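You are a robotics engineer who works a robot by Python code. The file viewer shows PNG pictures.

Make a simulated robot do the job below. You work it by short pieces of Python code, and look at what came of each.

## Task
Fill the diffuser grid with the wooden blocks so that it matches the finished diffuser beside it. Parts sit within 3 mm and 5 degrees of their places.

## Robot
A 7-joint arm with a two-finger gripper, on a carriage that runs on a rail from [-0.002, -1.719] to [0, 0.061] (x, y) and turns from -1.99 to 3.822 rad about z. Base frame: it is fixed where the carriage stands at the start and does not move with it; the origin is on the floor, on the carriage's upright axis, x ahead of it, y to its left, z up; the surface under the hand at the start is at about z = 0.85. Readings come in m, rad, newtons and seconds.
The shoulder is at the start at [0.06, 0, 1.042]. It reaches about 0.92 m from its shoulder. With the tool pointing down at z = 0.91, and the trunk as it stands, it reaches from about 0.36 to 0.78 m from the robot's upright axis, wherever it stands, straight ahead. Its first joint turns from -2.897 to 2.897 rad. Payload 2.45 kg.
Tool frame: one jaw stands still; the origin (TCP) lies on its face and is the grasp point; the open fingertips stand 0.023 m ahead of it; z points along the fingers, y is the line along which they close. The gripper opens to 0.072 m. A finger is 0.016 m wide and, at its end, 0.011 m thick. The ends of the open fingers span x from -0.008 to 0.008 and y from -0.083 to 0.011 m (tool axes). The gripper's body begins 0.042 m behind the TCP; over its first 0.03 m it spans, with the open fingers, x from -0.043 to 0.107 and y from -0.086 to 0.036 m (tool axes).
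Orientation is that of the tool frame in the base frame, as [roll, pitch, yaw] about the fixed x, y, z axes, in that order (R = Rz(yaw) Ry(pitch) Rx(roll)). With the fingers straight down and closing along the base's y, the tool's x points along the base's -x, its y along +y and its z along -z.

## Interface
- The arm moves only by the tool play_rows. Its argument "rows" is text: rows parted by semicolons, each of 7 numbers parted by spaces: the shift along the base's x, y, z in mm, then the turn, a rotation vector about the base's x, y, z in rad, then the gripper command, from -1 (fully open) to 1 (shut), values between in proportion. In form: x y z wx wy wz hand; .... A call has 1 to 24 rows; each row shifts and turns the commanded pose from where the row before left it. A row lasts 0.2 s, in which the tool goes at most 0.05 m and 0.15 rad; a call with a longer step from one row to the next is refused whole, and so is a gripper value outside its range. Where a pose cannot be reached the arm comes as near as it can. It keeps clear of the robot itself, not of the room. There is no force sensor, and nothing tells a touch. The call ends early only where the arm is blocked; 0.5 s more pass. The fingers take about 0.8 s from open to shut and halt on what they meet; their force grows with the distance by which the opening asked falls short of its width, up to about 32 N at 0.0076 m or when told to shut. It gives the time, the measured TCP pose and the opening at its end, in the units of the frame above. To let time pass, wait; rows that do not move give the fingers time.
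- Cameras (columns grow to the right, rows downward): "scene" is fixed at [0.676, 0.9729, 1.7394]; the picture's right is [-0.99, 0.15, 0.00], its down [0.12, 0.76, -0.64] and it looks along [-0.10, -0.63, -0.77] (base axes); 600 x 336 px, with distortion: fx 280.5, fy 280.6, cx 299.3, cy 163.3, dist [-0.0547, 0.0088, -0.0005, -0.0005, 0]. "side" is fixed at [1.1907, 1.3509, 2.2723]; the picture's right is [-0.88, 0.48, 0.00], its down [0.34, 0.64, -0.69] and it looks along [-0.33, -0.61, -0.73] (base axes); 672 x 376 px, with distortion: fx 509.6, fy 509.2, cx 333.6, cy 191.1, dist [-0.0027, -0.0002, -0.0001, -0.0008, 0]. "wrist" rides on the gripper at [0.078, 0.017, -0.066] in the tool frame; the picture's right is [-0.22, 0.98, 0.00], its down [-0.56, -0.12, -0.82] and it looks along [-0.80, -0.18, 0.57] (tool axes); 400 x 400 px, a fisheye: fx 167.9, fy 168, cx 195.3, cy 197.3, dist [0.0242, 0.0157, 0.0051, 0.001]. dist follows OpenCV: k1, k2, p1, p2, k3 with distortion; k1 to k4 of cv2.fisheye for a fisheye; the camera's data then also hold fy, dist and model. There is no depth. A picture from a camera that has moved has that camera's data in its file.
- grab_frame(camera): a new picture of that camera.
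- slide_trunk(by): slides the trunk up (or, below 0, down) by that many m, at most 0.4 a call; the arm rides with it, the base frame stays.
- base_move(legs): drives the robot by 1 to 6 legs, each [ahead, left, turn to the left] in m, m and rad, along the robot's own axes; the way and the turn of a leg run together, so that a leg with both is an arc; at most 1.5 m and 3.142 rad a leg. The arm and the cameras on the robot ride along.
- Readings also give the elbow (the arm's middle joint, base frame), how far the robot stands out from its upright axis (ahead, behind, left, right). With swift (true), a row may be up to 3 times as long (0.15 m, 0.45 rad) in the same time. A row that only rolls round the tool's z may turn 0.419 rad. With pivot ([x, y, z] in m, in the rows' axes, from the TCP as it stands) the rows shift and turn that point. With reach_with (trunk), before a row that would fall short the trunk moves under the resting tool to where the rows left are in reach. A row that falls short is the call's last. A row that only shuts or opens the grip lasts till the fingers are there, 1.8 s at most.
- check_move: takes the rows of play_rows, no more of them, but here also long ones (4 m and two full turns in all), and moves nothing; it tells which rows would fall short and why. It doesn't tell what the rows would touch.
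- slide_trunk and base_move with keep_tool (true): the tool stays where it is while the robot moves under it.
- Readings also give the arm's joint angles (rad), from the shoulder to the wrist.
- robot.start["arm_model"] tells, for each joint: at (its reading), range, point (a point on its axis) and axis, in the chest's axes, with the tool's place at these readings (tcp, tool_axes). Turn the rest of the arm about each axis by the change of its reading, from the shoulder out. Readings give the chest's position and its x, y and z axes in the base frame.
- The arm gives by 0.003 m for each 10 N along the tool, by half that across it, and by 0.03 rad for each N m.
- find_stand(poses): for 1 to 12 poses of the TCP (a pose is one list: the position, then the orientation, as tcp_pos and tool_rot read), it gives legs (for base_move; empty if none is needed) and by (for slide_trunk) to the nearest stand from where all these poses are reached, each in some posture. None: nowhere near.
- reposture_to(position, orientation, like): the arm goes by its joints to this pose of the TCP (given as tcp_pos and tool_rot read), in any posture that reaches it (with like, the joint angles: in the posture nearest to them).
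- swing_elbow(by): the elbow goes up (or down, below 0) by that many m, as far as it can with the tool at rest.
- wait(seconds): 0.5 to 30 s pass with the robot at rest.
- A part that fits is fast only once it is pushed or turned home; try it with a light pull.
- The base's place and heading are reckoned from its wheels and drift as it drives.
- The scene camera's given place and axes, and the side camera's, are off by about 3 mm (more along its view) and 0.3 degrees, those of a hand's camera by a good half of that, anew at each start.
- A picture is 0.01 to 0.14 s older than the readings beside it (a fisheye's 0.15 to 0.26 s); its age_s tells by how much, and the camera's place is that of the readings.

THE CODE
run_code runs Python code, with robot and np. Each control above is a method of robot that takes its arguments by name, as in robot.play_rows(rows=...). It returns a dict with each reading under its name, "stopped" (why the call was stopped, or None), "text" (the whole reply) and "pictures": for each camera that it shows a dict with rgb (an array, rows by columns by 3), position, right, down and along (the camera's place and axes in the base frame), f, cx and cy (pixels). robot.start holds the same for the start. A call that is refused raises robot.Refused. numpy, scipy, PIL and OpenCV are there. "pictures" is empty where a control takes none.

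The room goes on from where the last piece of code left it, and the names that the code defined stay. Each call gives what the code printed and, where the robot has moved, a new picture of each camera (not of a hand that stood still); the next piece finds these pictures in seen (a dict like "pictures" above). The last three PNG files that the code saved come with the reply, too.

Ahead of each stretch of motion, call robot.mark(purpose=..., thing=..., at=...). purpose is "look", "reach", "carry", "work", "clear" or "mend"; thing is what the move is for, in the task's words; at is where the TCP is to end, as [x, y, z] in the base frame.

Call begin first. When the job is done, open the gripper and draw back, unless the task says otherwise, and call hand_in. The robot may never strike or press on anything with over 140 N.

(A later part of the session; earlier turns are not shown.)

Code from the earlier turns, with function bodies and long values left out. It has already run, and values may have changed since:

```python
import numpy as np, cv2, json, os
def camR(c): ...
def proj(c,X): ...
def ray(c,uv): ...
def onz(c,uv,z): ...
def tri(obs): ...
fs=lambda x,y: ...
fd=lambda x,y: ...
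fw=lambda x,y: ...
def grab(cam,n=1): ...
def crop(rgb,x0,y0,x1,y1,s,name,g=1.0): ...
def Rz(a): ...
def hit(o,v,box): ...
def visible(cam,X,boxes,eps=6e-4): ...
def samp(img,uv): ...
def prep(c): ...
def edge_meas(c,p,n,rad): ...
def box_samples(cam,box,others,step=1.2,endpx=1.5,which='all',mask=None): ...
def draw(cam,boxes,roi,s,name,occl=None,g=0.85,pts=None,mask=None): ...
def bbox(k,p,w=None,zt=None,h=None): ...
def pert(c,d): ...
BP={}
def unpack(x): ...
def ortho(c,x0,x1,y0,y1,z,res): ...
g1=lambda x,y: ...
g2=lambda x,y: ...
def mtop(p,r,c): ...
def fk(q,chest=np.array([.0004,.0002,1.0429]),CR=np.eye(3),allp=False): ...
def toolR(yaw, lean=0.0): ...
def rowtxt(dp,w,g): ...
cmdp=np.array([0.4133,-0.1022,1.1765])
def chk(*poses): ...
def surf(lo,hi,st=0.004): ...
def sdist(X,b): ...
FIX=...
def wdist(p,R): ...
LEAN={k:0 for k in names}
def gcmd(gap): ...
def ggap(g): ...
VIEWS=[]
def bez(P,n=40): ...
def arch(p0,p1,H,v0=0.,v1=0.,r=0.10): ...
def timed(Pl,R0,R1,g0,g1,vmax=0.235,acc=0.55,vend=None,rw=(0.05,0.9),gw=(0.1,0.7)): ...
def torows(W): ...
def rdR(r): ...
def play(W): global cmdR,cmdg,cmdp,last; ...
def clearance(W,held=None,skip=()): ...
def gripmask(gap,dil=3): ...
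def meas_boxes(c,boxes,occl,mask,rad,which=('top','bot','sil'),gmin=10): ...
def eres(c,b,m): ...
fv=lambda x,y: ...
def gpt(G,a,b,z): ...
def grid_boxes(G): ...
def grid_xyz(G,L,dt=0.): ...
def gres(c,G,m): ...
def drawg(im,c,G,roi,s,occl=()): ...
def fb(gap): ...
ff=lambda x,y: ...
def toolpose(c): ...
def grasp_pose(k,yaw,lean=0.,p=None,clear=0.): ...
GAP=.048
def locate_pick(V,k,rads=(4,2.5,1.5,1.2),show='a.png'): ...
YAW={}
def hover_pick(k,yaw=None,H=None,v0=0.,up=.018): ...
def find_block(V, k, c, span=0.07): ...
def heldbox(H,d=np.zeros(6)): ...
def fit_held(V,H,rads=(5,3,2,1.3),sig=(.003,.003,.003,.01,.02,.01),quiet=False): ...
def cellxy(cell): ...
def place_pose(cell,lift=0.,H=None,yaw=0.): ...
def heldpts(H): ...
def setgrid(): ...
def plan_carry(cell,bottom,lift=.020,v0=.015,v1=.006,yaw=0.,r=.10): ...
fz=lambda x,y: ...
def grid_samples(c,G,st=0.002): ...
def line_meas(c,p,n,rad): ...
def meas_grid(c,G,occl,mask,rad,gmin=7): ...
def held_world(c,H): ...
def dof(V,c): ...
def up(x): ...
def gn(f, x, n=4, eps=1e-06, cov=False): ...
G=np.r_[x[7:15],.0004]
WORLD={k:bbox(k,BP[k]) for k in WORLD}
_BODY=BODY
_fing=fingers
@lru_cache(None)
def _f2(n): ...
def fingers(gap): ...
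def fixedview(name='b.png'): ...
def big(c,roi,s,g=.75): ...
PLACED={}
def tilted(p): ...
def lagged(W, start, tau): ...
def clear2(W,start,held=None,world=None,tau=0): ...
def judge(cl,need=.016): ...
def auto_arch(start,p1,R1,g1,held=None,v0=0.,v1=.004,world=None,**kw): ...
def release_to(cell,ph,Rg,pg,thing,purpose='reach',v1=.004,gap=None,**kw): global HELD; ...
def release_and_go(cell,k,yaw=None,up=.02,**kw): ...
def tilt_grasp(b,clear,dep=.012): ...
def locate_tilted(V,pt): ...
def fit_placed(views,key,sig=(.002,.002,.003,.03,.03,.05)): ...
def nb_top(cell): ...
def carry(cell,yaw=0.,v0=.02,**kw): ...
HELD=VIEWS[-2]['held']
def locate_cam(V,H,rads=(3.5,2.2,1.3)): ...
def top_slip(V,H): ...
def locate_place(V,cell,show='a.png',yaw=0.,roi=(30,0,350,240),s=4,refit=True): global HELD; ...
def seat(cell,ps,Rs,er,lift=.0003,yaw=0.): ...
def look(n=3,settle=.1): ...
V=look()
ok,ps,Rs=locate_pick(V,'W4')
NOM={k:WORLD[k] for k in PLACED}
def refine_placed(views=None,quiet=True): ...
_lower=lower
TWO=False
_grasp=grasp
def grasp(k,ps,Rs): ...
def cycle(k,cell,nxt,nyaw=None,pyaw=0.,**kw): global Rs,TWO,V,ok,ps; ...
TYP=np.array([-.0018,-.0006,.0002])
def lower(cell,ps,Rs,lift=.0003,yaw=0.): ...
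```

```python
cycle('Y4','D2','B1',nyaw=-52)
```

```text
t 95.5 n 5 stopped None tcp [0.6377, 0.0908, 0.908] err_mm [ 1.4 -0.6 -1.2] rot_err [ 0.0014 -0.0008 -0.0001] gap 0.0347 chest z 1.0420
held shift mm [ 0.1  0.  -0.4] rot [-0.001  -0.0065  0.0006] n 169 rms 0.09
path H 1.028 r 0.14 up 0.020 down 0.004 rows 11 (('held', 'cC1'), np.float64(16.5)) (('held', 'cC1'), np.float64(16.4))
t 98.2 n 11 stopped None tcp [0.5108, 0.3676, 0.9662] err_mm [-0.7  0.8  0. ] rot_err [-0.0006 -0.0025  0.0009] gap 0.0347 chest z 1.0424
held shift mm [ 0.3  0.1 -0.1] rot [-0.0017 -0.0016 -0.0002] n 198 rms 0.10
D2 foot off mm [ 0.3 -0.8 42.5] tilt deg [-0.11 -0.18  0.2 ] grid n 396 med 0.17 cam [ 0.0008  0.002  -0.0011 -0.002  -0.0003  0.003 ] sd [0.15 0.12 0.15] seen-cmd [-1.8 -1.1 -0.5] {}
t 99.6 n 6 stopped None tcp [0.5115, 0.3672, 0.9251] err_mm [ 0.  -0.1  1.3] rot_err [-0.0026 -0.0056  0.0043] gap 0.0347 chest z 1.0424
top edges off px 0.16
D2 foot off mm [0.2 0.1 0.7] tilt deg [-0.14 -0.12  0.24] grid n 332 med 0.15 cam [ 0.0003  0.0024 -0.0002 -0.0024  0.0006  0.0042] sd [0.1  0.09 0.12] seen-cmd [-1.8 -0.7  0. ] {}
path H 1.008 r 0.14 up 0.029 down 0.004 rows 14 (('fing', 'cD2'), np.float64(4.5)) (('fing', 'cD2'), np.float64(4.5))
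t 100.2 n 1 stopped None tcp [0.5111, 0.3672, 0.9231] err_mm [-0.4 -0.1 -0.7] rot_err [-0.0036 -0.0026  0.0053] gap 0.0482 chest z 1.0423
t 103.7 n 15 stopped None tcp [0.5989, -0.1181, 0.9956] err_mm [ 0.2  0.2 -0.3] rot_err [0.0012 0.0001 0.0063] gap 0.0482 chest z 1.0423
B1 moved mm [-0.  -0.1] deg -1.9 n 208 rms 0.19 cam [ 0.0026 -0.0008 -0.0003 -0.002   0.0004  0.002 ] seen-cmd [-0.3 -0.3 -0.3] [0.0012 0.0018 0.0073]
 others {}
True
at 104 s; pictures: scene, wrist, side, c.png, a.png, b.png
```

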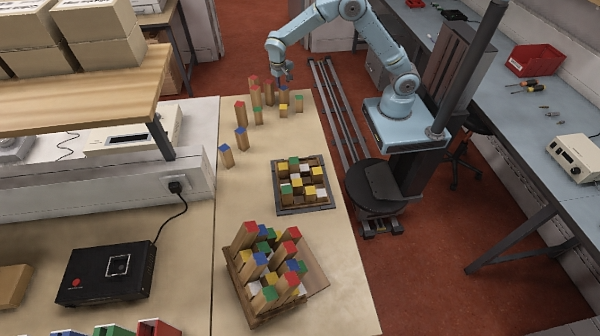

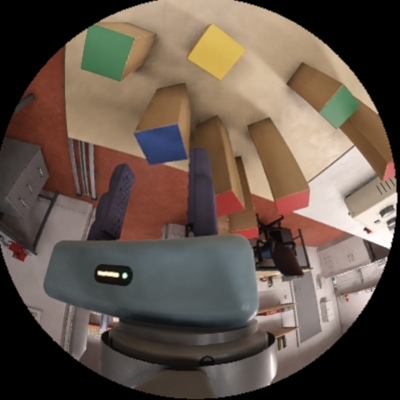

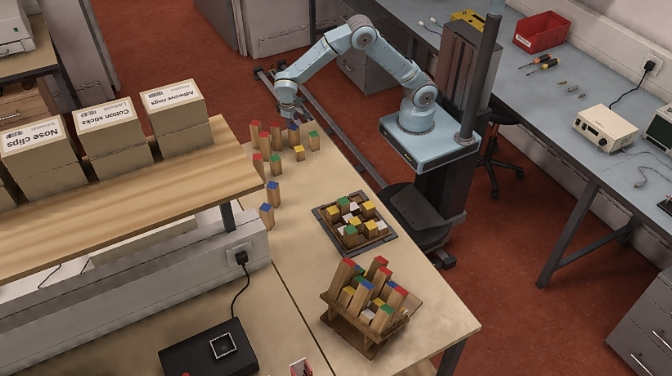

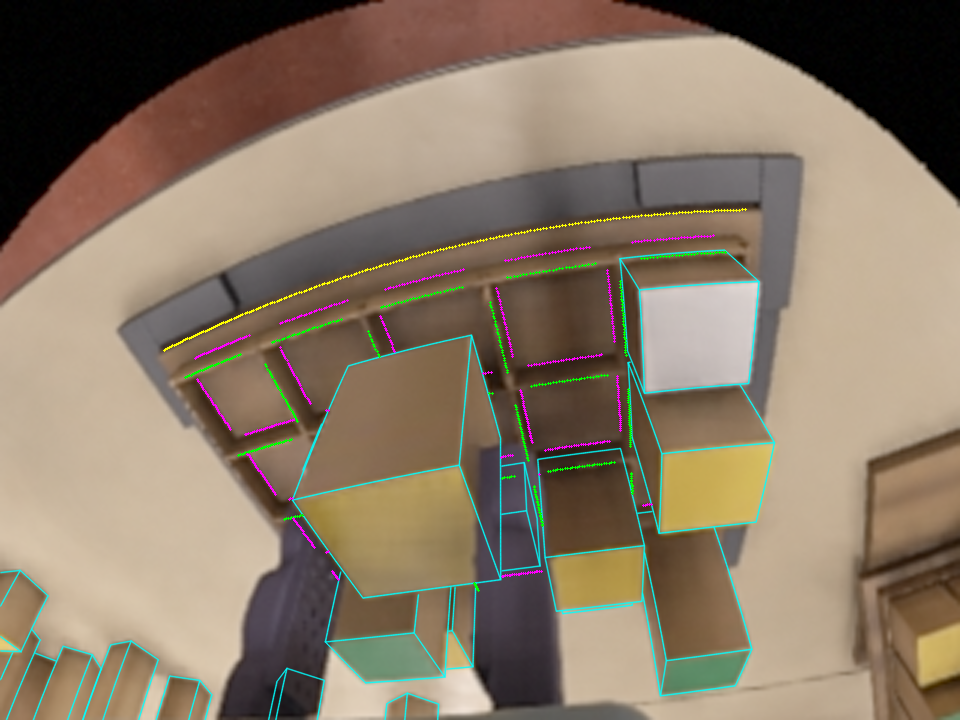

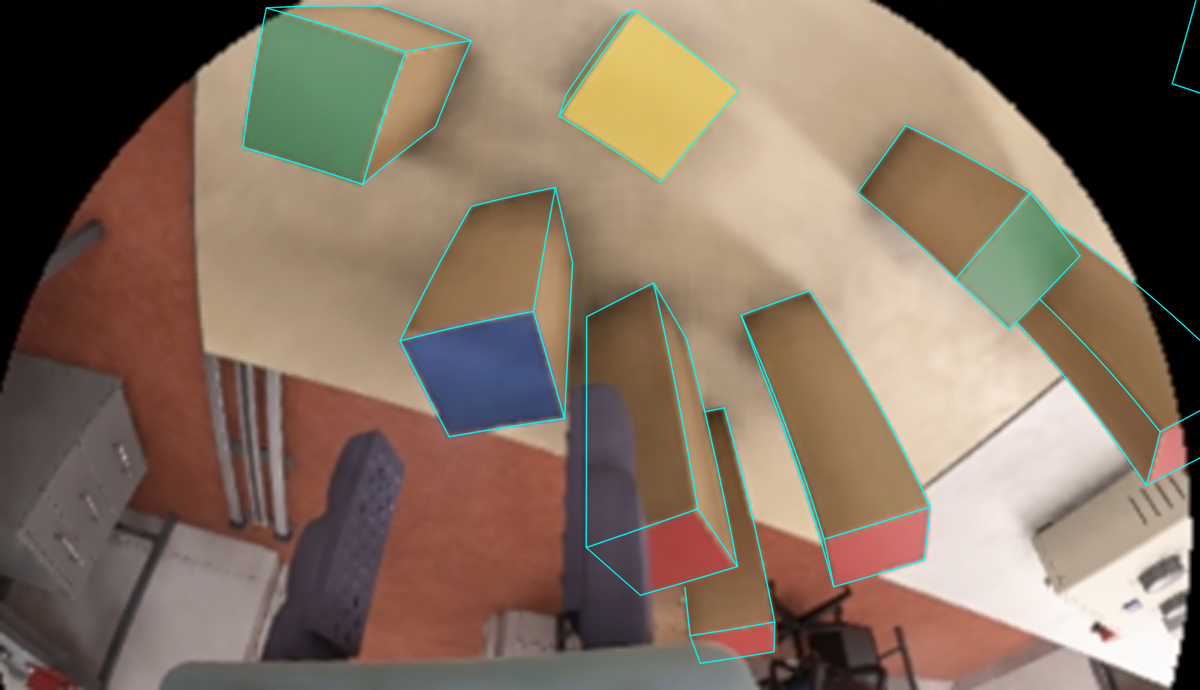

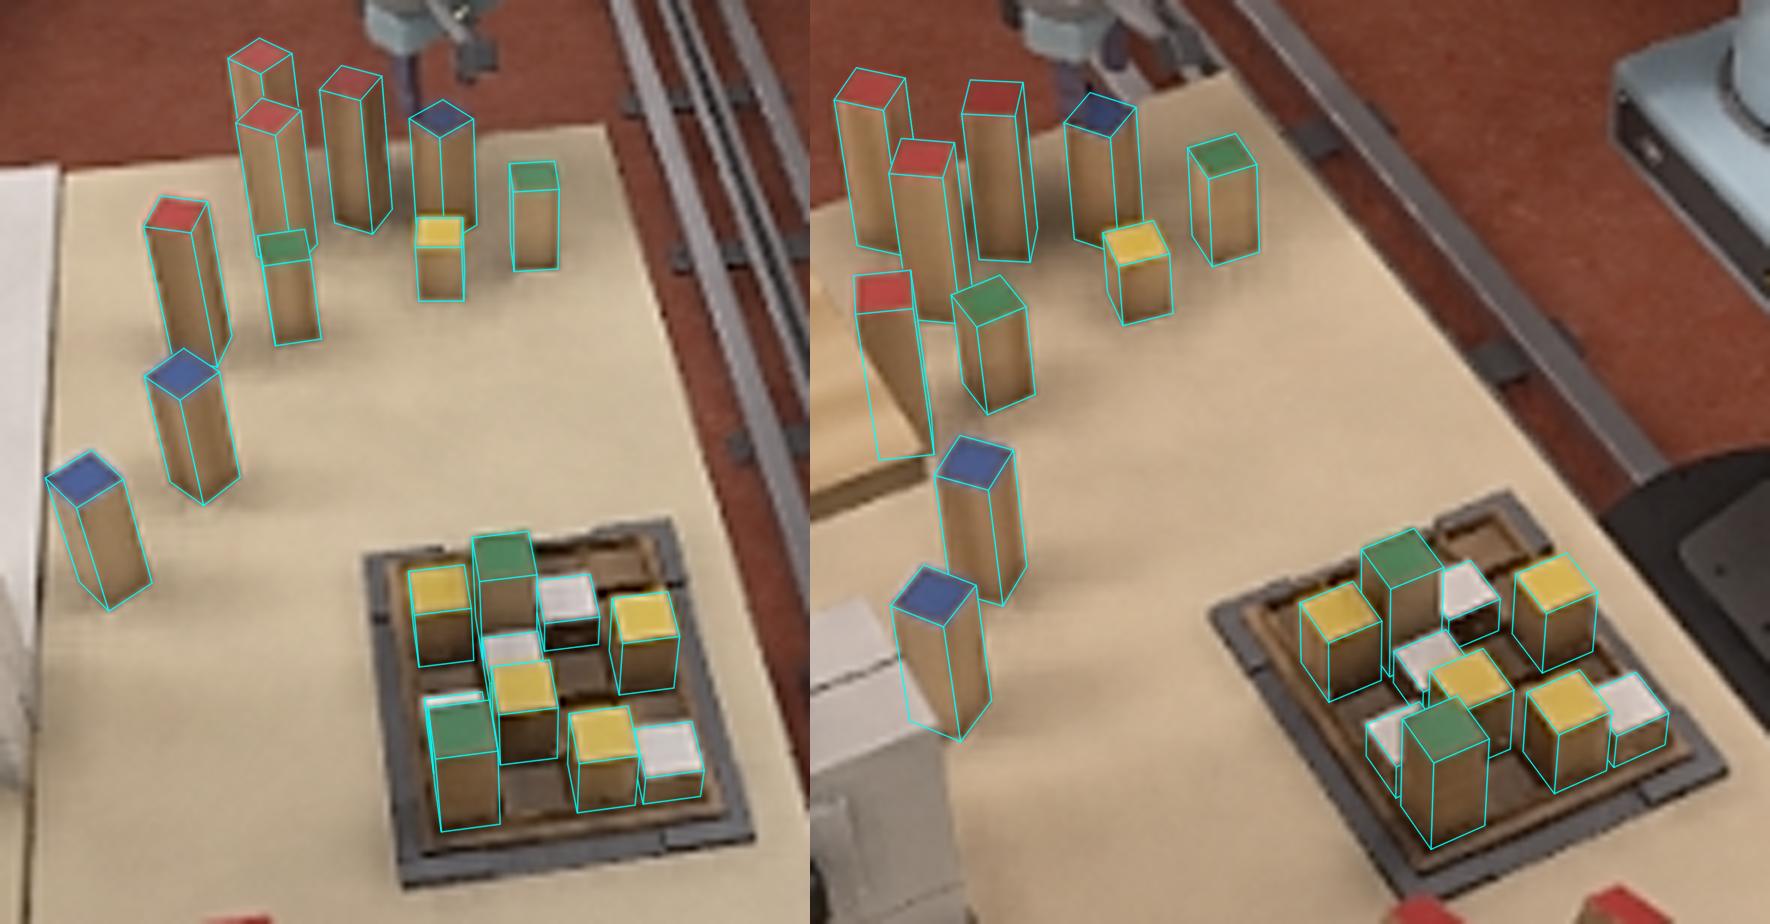

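```python
def room(k):
    p,R=grasp_pose(k,BP[k][2]+YAW[k],np.radians(LEAN[k]),clear=.0035); X=p+np.vstack([_BODY,_fing(GAP)])@R.T
    d={j:round(sdist(X,b)*1000,1) for j,b in {**WORLD,**FIX}.items() if j!=k}; return {j:float(v) for j,v in d.items() if v<20}
print(room('B1'))
cycle('B1','A2','Y2'); print(room('Y2'))
```

```text
{}
t 105.5 n 5 stopped None tcp [0.593, -0.1195, 0.959] err_mm [-0.3  2.3 -0.3] rot_err [ 0.0041  0.003  -0.0013] gap 0.0351 chest z 1.0423
held shift mm [-0.5 -0.6  0.2] rot [-0.0049  0.0034  0.0004] n 203 rms 0.06
path H 1.079 r 0.14 up 0.020 down 0.004 rows 15 (('held', 'cB1'), np.float64(16.9)) (('held', 'cB1'), np.float64(16.2))
t 108.9 n 15 stopped None tcp [0.6341, 0.3701, 1.066] err_mm [ 0.4  2.5 -1.1] rot_err [ 0.0065  0.0004 -0.0031] gap 0.0351 chest z 1.0423
held shift mm [-0.   0.2  0.2] rot [-0.0018  0.0022  0.0001] n 202 rms 0.08
A2 foot off mm [ 0.1  1.  93. ] tilt deg [0.13 0.31 0.08] grid n 138 med 0.09 cam [-0.001   0.0019  0.0003 -0.004  -0.0004  0.0052] sd [0.24 0.17 0.18] seen-cmd [-1.6  0.2  0.2] {'cD2': 0.61}
t 110.4 n 5 stopped None tcp [0.6343, 0.3682, 0.9908] err_mm [ 1.2  0.9 -1.3] rot_err [-0.0015 -0.0012 -0.0008] gap 0.0351 chest z 1.0423
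top edges off px 0.14
A2 foot off mm [ 0.3 -0.7 17.2] tilt deg [-0.31 -0.2   0.08] grid n 207 med 0.13 cam [-0.0003  0.0028 -0.0009 -0.0022 -0.0004  0.0048] sd [0.14 0.1  0.08] seen-cmd [-1.8 -0.3 -0.8] {}
t 111.5 n 4 stopped None tcp [0.6332, 0.3678, 0.9736] err_mm [-0.   0.4 -1.6] rot_err [-0.0009  0.0022 -0.0014] gap 0.0351 chest z 1.0423
top edges off px 0.09
A2 foot off mm [ 0.4 -0.2  1.6] tilt deg [0.03 0.11 0.03] grid n 202 med 0.13 cam [-0.0001  0.0015  0.0016 -0.0016 -0.0023  0.0041] sd [0.11 0.09 0.07] seen-cmd [-1.2 -0.6  0.7] {}
path H 1.019 r 0.14 up 0.029 down 0.004 rows 13 (('fing', 'cA2'), np.float64(4.7)) (('fing', 'cA2'), np.float64(4.7))
t 112.1 n 1 stopped None tcp [0.6331, 0.3679, 0.9738] err_mm [-0.1  0.5 -1.4] rot_err [-0.0009  0.0022  0.0006] gap 0.0478 chest z 1.0423
t 115.4 n 14 stopped None tcp [0.597, -0.0337, 0.947] err_mm [0.5 0.1 1.3] rot_err [0.002  0.0027 0.0032] gap 0.0478 chest z 1.0422
Y2 moved mm [0.3 0.3] deg 0.0 n 179 rms 0.07 cam [ 0.0023  0.0009 -0.0013 -0.0026 -0.0005  0.0021] seen-cmd [-0.2 -2.5 -0.3] [0.001  0.0038 0.0061]
 others {}
True
{'R2': 12.6}
at 115 s; pictures: scene, wrist, side, c.png, a.png, b.png
```

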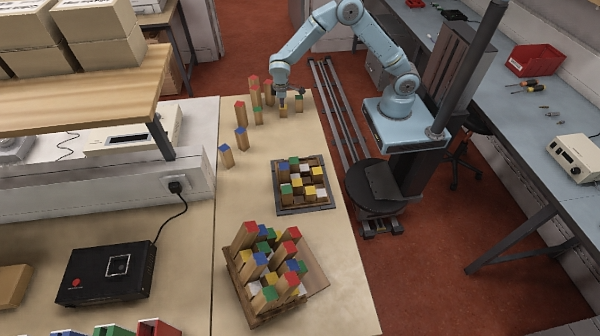

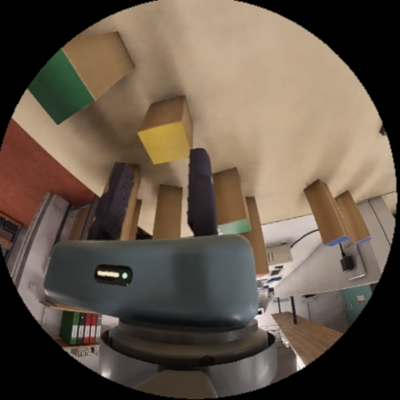

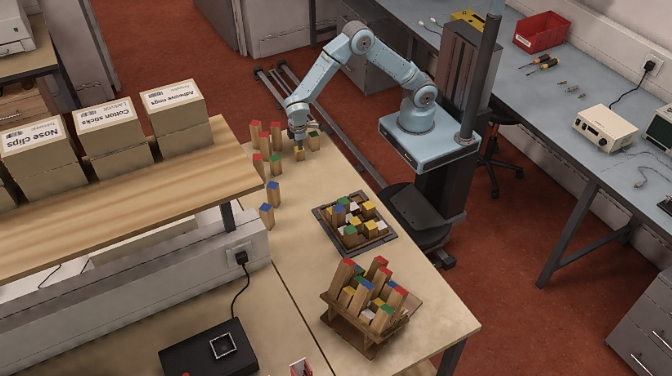

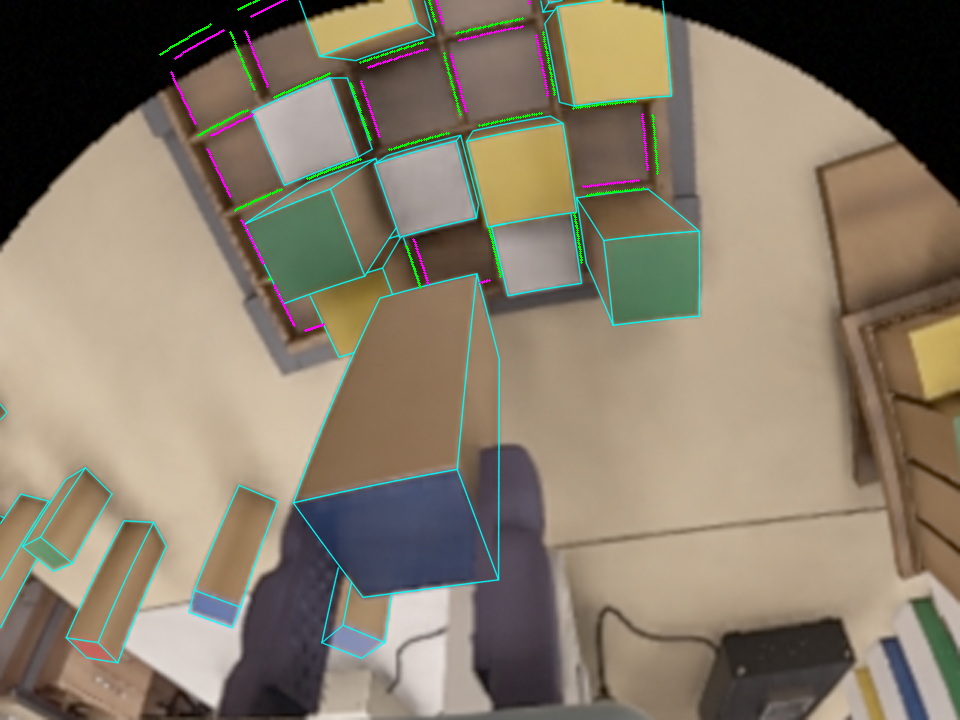

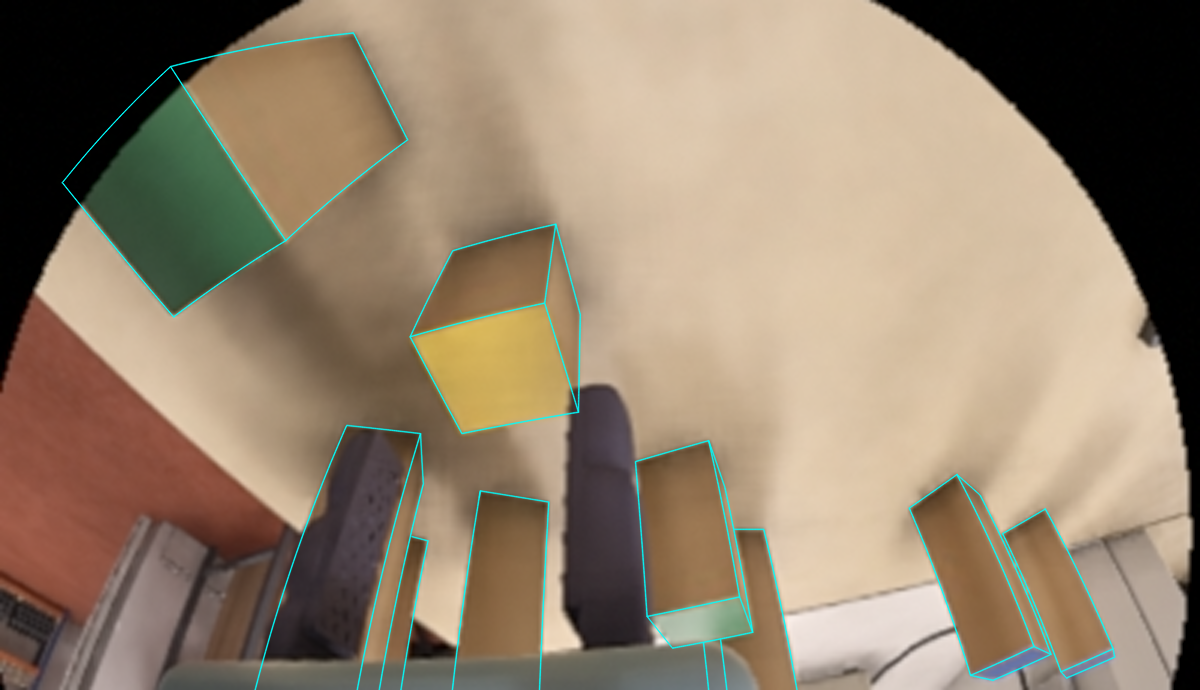

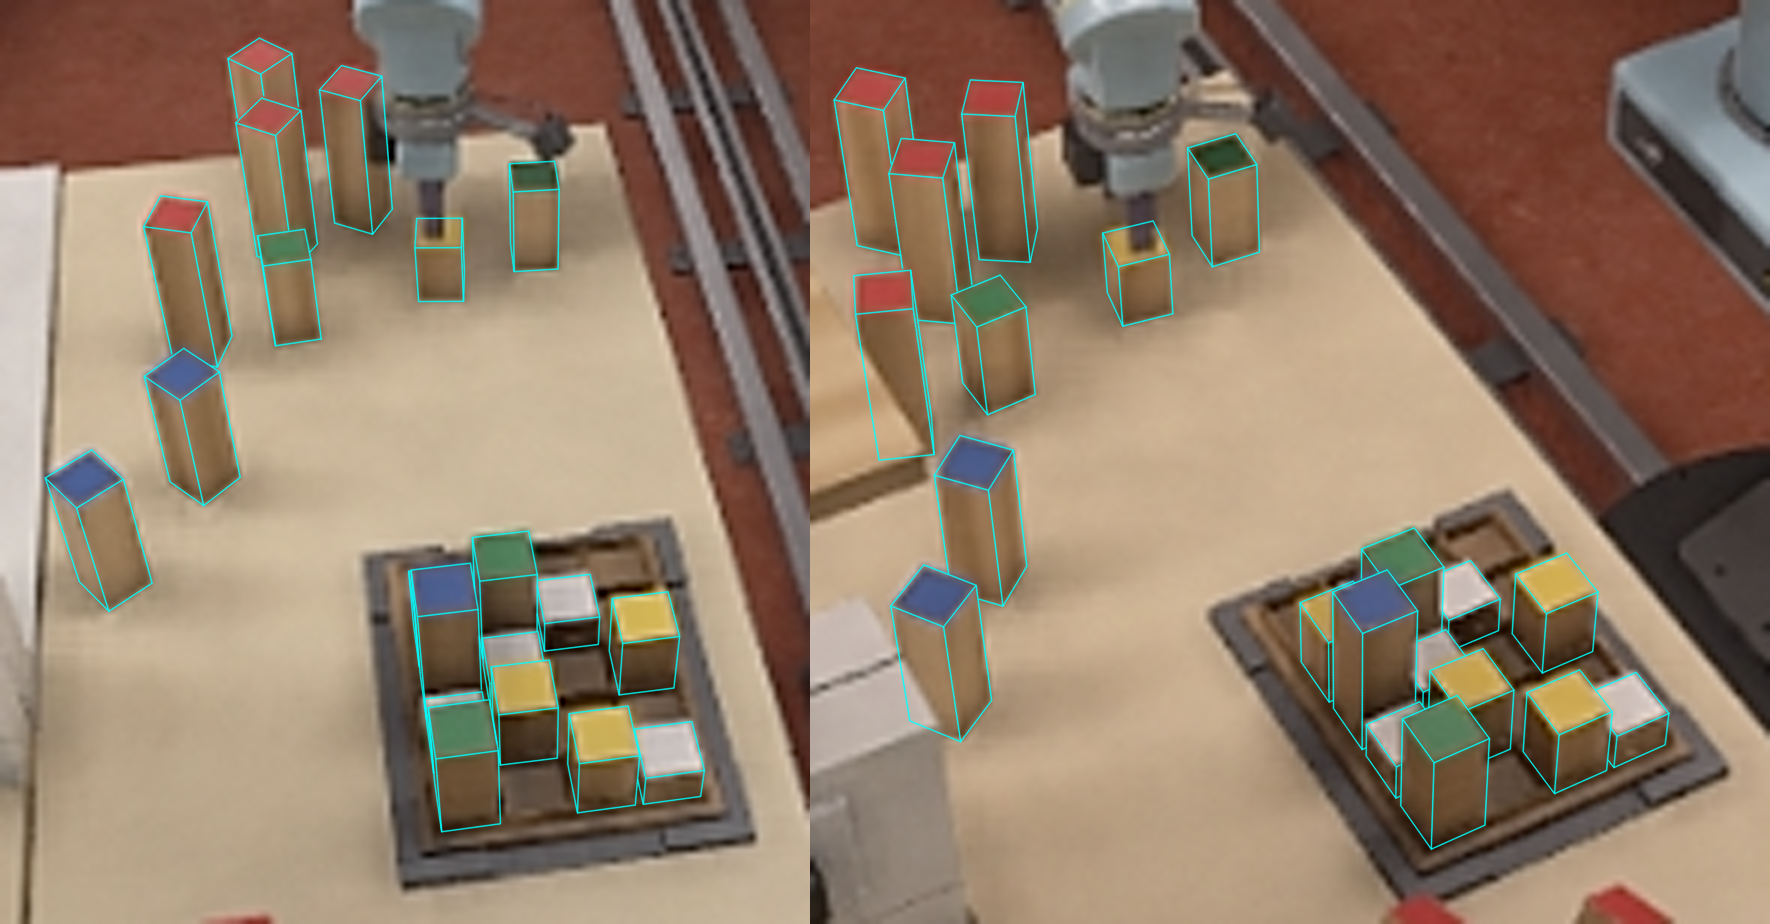

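```python
cycle('Y2','D0','G1'); print(room('G1'))
```

```text
t 117.0 n 5 stopped None tcp [0.5938, -0.0357, 0.9091] err_mm [-0.3  0.4 -0. ] rot_err [-0.002   0.0012 -0.0009] gap 0.0347 chest z 1.0422
held shift mm [-0.1 -0.1 -0.8] rot [-0.0032 -0.0056 -0.008 ] n 182 rms 0.10
path H 0.978 r 0.14 up 0.020 down 0.004 rows 10 (('body', 'R2'), np.float64(12.5)) (('body', 'R2'), np.float64(12.5))
t 119.4 n 10 stopped None tcp [0.5106, 0.2848, 0.9643] err_mm [-0.8 -0.  -1.4] rot_err [ 0.0048 -0.0016  0.0002] gap 0.0347 chest z 1.0415
held shift mm [-0.3  0.1  0.4] rot [-0.0005 -0.0029 -0.    ] n 168 rms 0.20
D0 foot off mm [ 0.8 -1.7 43.8] tilt deg [ 0.09 -0.24  0.19] grid n 407 med 0.16 cam [ 0.0006  0.0011  0.0015 -0.0015 -0.0005  0.0028] sd [0.11 0.11 0.13] seen-cmd [-1.9 -2.3  1.3] {}
t 120.7 n 6 stopped None tcp [0.5107, 0.2856, 0.9219] err_mm [-0.1 -0.5 -0.7] rot_err [-0.0019 -0.0067  0.0047] gap 0.0347 chest z 1.0417
top edges off px 0.18
D0 foot off mm [-0.   0.7  0.8] tilt deg [-0.43 -0.05  0.23] grid n 309 med 0.18 cam [ 0.0006  0.0015 -0.0008 -0.0028  0.002   0.005 ] sd [0.08 0.09 0.1 ] seen-cmd [-2.  -0.7  1.4] {}
path H 0.983 r 0.14 up 0.029 down 0.004 rows 11 (('fing', 'cD0'), np.float64(5.0)) (('fing', 'cD0'), np.float64(5.2))
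t 121.4 n 1 stopped None tcp [0.5101, 0.2864, 0.9214] err_mm [-0.7  0.3 -1.2] rot_err [-0.0028  0.0023  0.0047] gap 0.0480 chest z 1.0415
t 124.2 n 12 stopped None tcp [0.517, -0.0588, 0.9703] err_mm [ 0.5  0.4 -0.5] rot_err [ 0.0036 -0.0002  0.0047] gap 0.0480 chest z 1.0422
G1 moved mm [ 0.3 -0.3] deg -0.5 n 183 rms 0.07 cam [ 0.0008  0.002  -0.0014 -0.0022 -0.0005  0.0036] seen-cmd [-0.4 -1.5 -0.7] [0.0015 0.0011 0.0076]
 others {}
True
{}
at 124 s; pictures: scene, wrist, side, c.png, a.png, b.png
```

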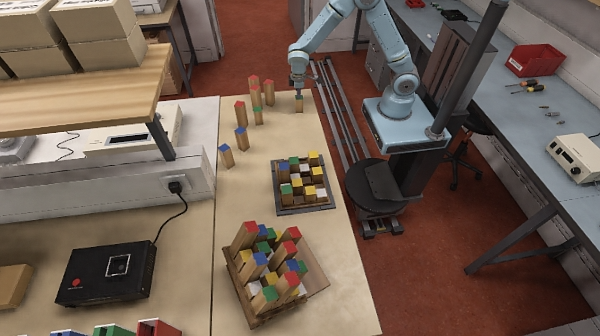

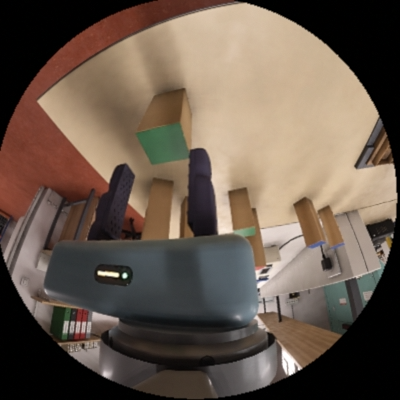

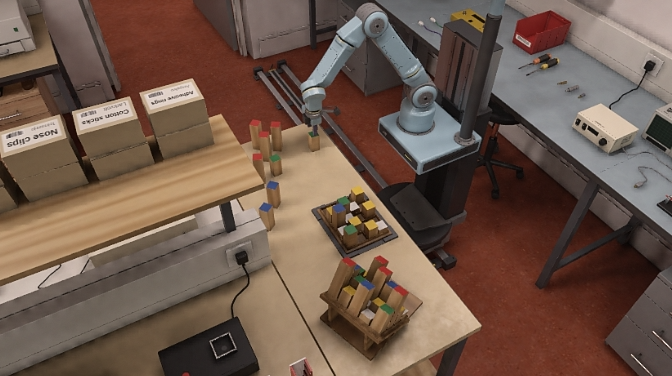

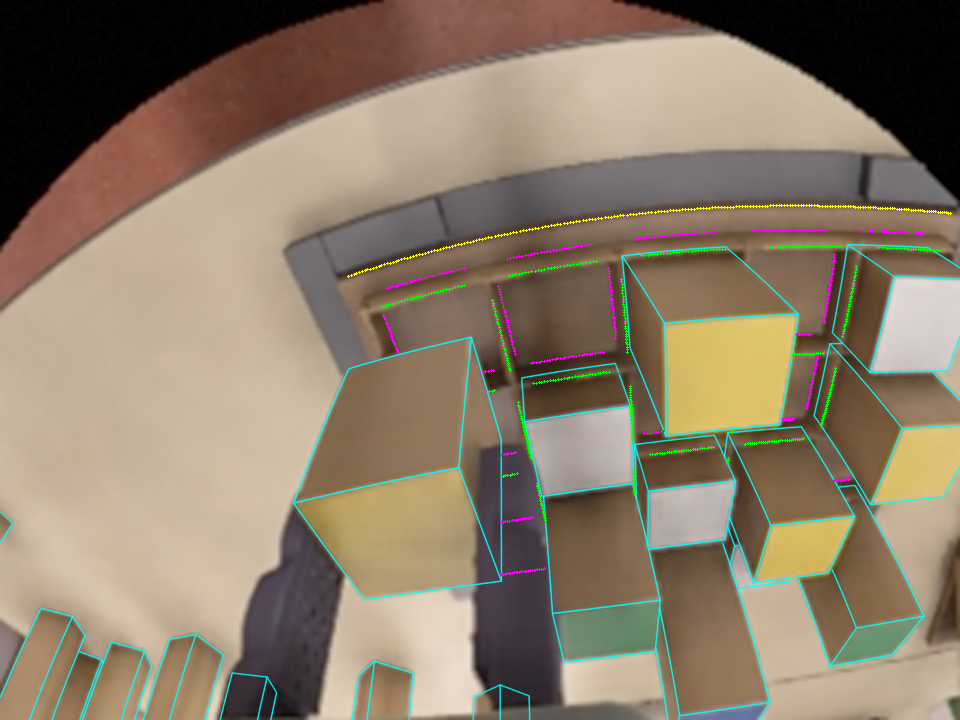

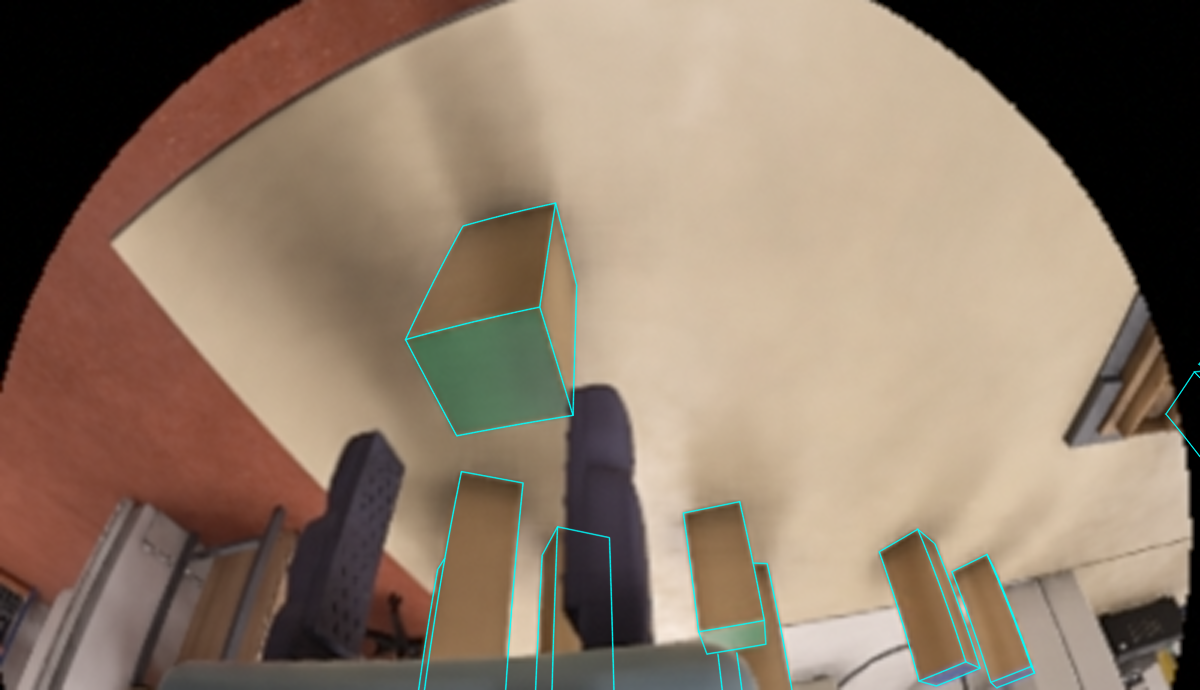

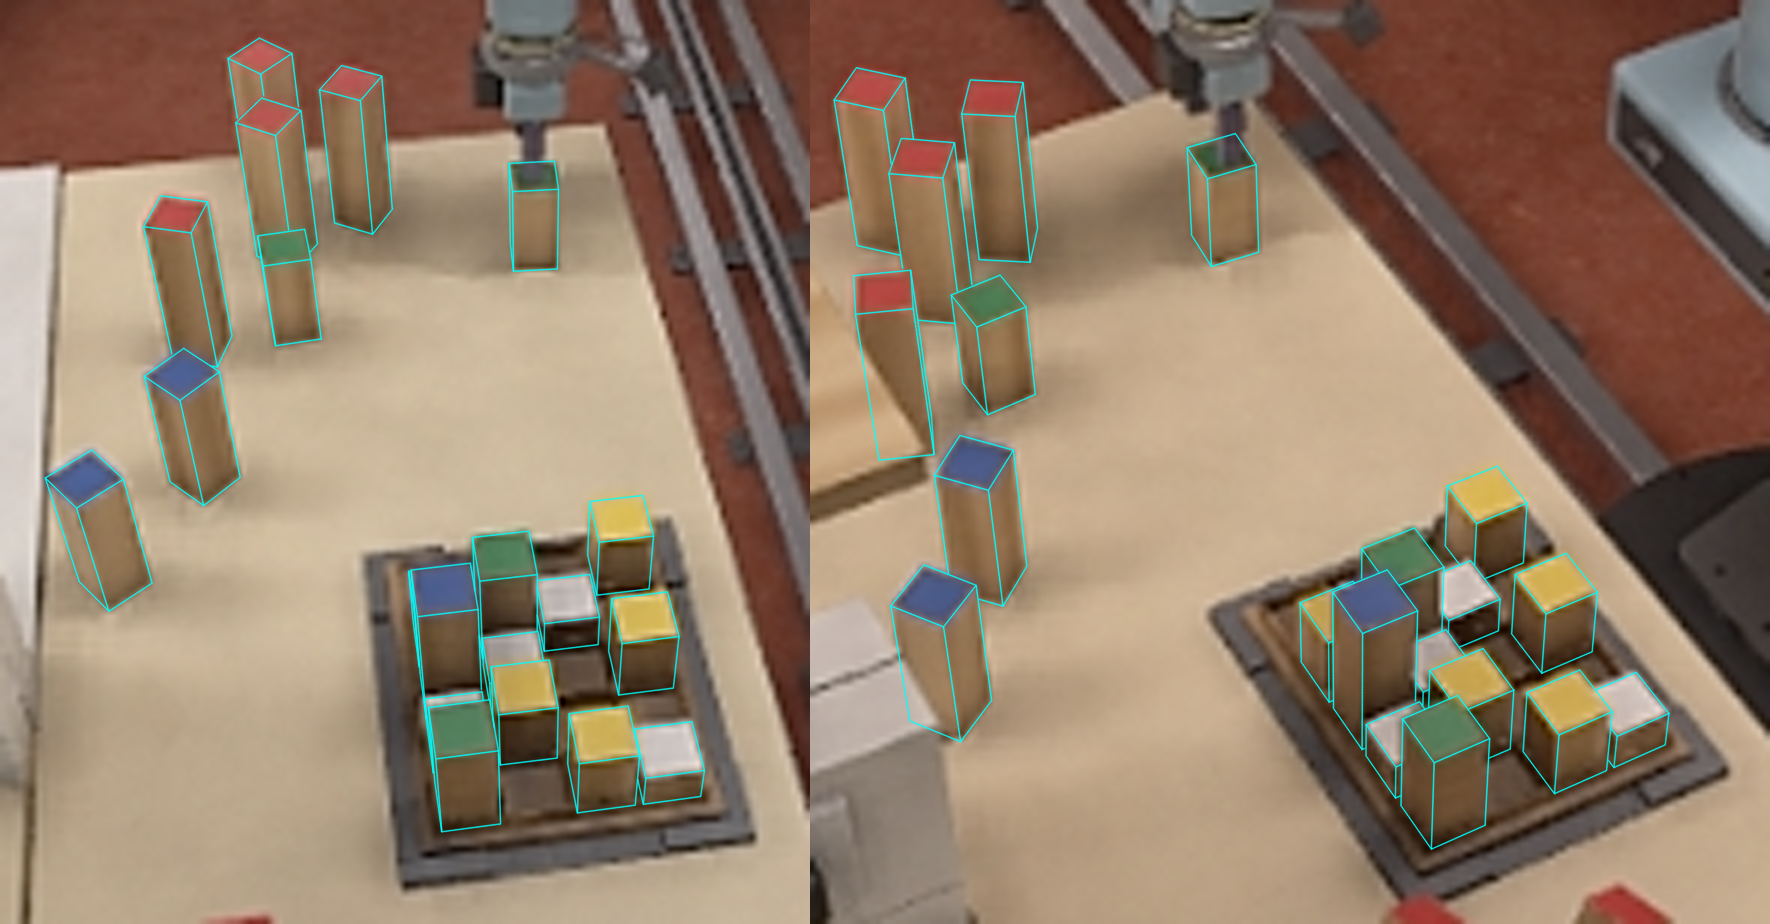

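```python
LEAN['B2']=10
cycle('G1','D3','B2',nyaw=41); print(room('B2'),last['joint angles'])
```

```text
t 126.0 n 5 stopped None tcp [0.5147, -0.0625, 0.9324] err_mm [-0.1  0.7 -2. ] rot_err [-0.001   0.0012  0.0014] gap 0.0345 chest z 1.0422
held shift mm [-0.  -0.3 -0.6] rot [-0.004   0.0023  0.0011] n 188 rms 0.08
path H 1.028 r 0.14 up 0.020 down 0.004 rows 14 (('held', 'cD2'), np.float64(16.7)) (('held', 'cC4'), np.float64(15.8))
t 129.3 n 14 stopped None tcp [0.5105, 0.4084, 1.016] err_mm [-0.6  0.2 -0.1] rot_err [-0.0016  0.0033 -0.0028] gap 0.0345 chest z 1.0404
held shift mm [-0.   0.1  0.2] rot [-0.0045  0.004   0.0005] n 196 rms 0.08
D3 foot off mm [-0.3  0.7 67.8] tilt deg [0.01 0.5  0.11] grid n 247 med 0.29 cam [-0.0001  0.0033 -0.0006 -0.0014  0.0001  0.0054] sd [0.2  0.18 0.2 ] seen-cmd [-2.1  0.4  0. ] {}
t 130.5 n 4 stopped None tcp [0.5102, 0.4087, 0.9661] err_mm [-0.4  0.6 -0.1] rot_err [-0.0003  0.005  -0.001 ] gap 0.0345 chest z 1.0404
top edges off px 0.10
D3 foot off mm [ 0.1  0.5 17.6] tilt deg [-0.08 -0.01  0.12] grid n 246 med 0.27 cam [ 0.0001  0.0015 -0.0004 -0.0024  0.0013  0.0047] sd [0.17 0.15 0.16] seen-cmd [-1.9  0.6 -0.3] {}
t 131.6 n 4 stopped None tcp [0.5114, 0.4094, 0.9489] err_mm [0.9 1.8 0.1] rot_err [-0.0017  0.0048  0.0011] gap 0.0345 chest z 1.0404
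top edges off px 0.10
D3 foot off mm [ 0.6 -0.2  1.5] tilt deg [-0.04  0.06  0.1 ] grid n 225 med 0.24 cam [ 0.0001  0.0024  0.0008 -0.0015  0.0022  0.0053] sd [0.15 0.13 0.14] seen-cmd [-1.2  0.2  1. ] {}
path H 1.007 r 0.14 up 0.029 down 0.004 rows 11 (('fing', 'cD3'), np.float64(3.7)) (('fing', 'cD3'), np.float64(3.7))
t 132.2 n 1 stopped None tcp [0.5114, 0.4094, 0.9489] err_mm [0.9 1.8 0.1] rot_err [-0.0017  0.0048  0.0011] gap 0.0482 chest z 1.0404
t 135.1 n 12 stopped None tcp [0.768, 0.1409, 0.995] err_mm [-1.1 -0.5 -0.1] rot_err [ 0.0038 -0.0053 -0.0033] gap 0.0482 chest z 1.0404
B2 moved mm [0.3 0.6] deg 2.3 n 234 rms 0.13 cam [-0.002   0.0024  0.0002 -0.0016 -0.001   0.0053] seen-cmd [-1.9 -2.4  0.1] [ 0.0014 -0.0052  0.003 ]
 others {}
True
{'R4': 13.4} [-0.049, 1.068, 0.384, 0.757, -0.672, 1.417, -0.829]
at 135 s; pictures: scene, wrist, side, c.png, a.png, b.png
```

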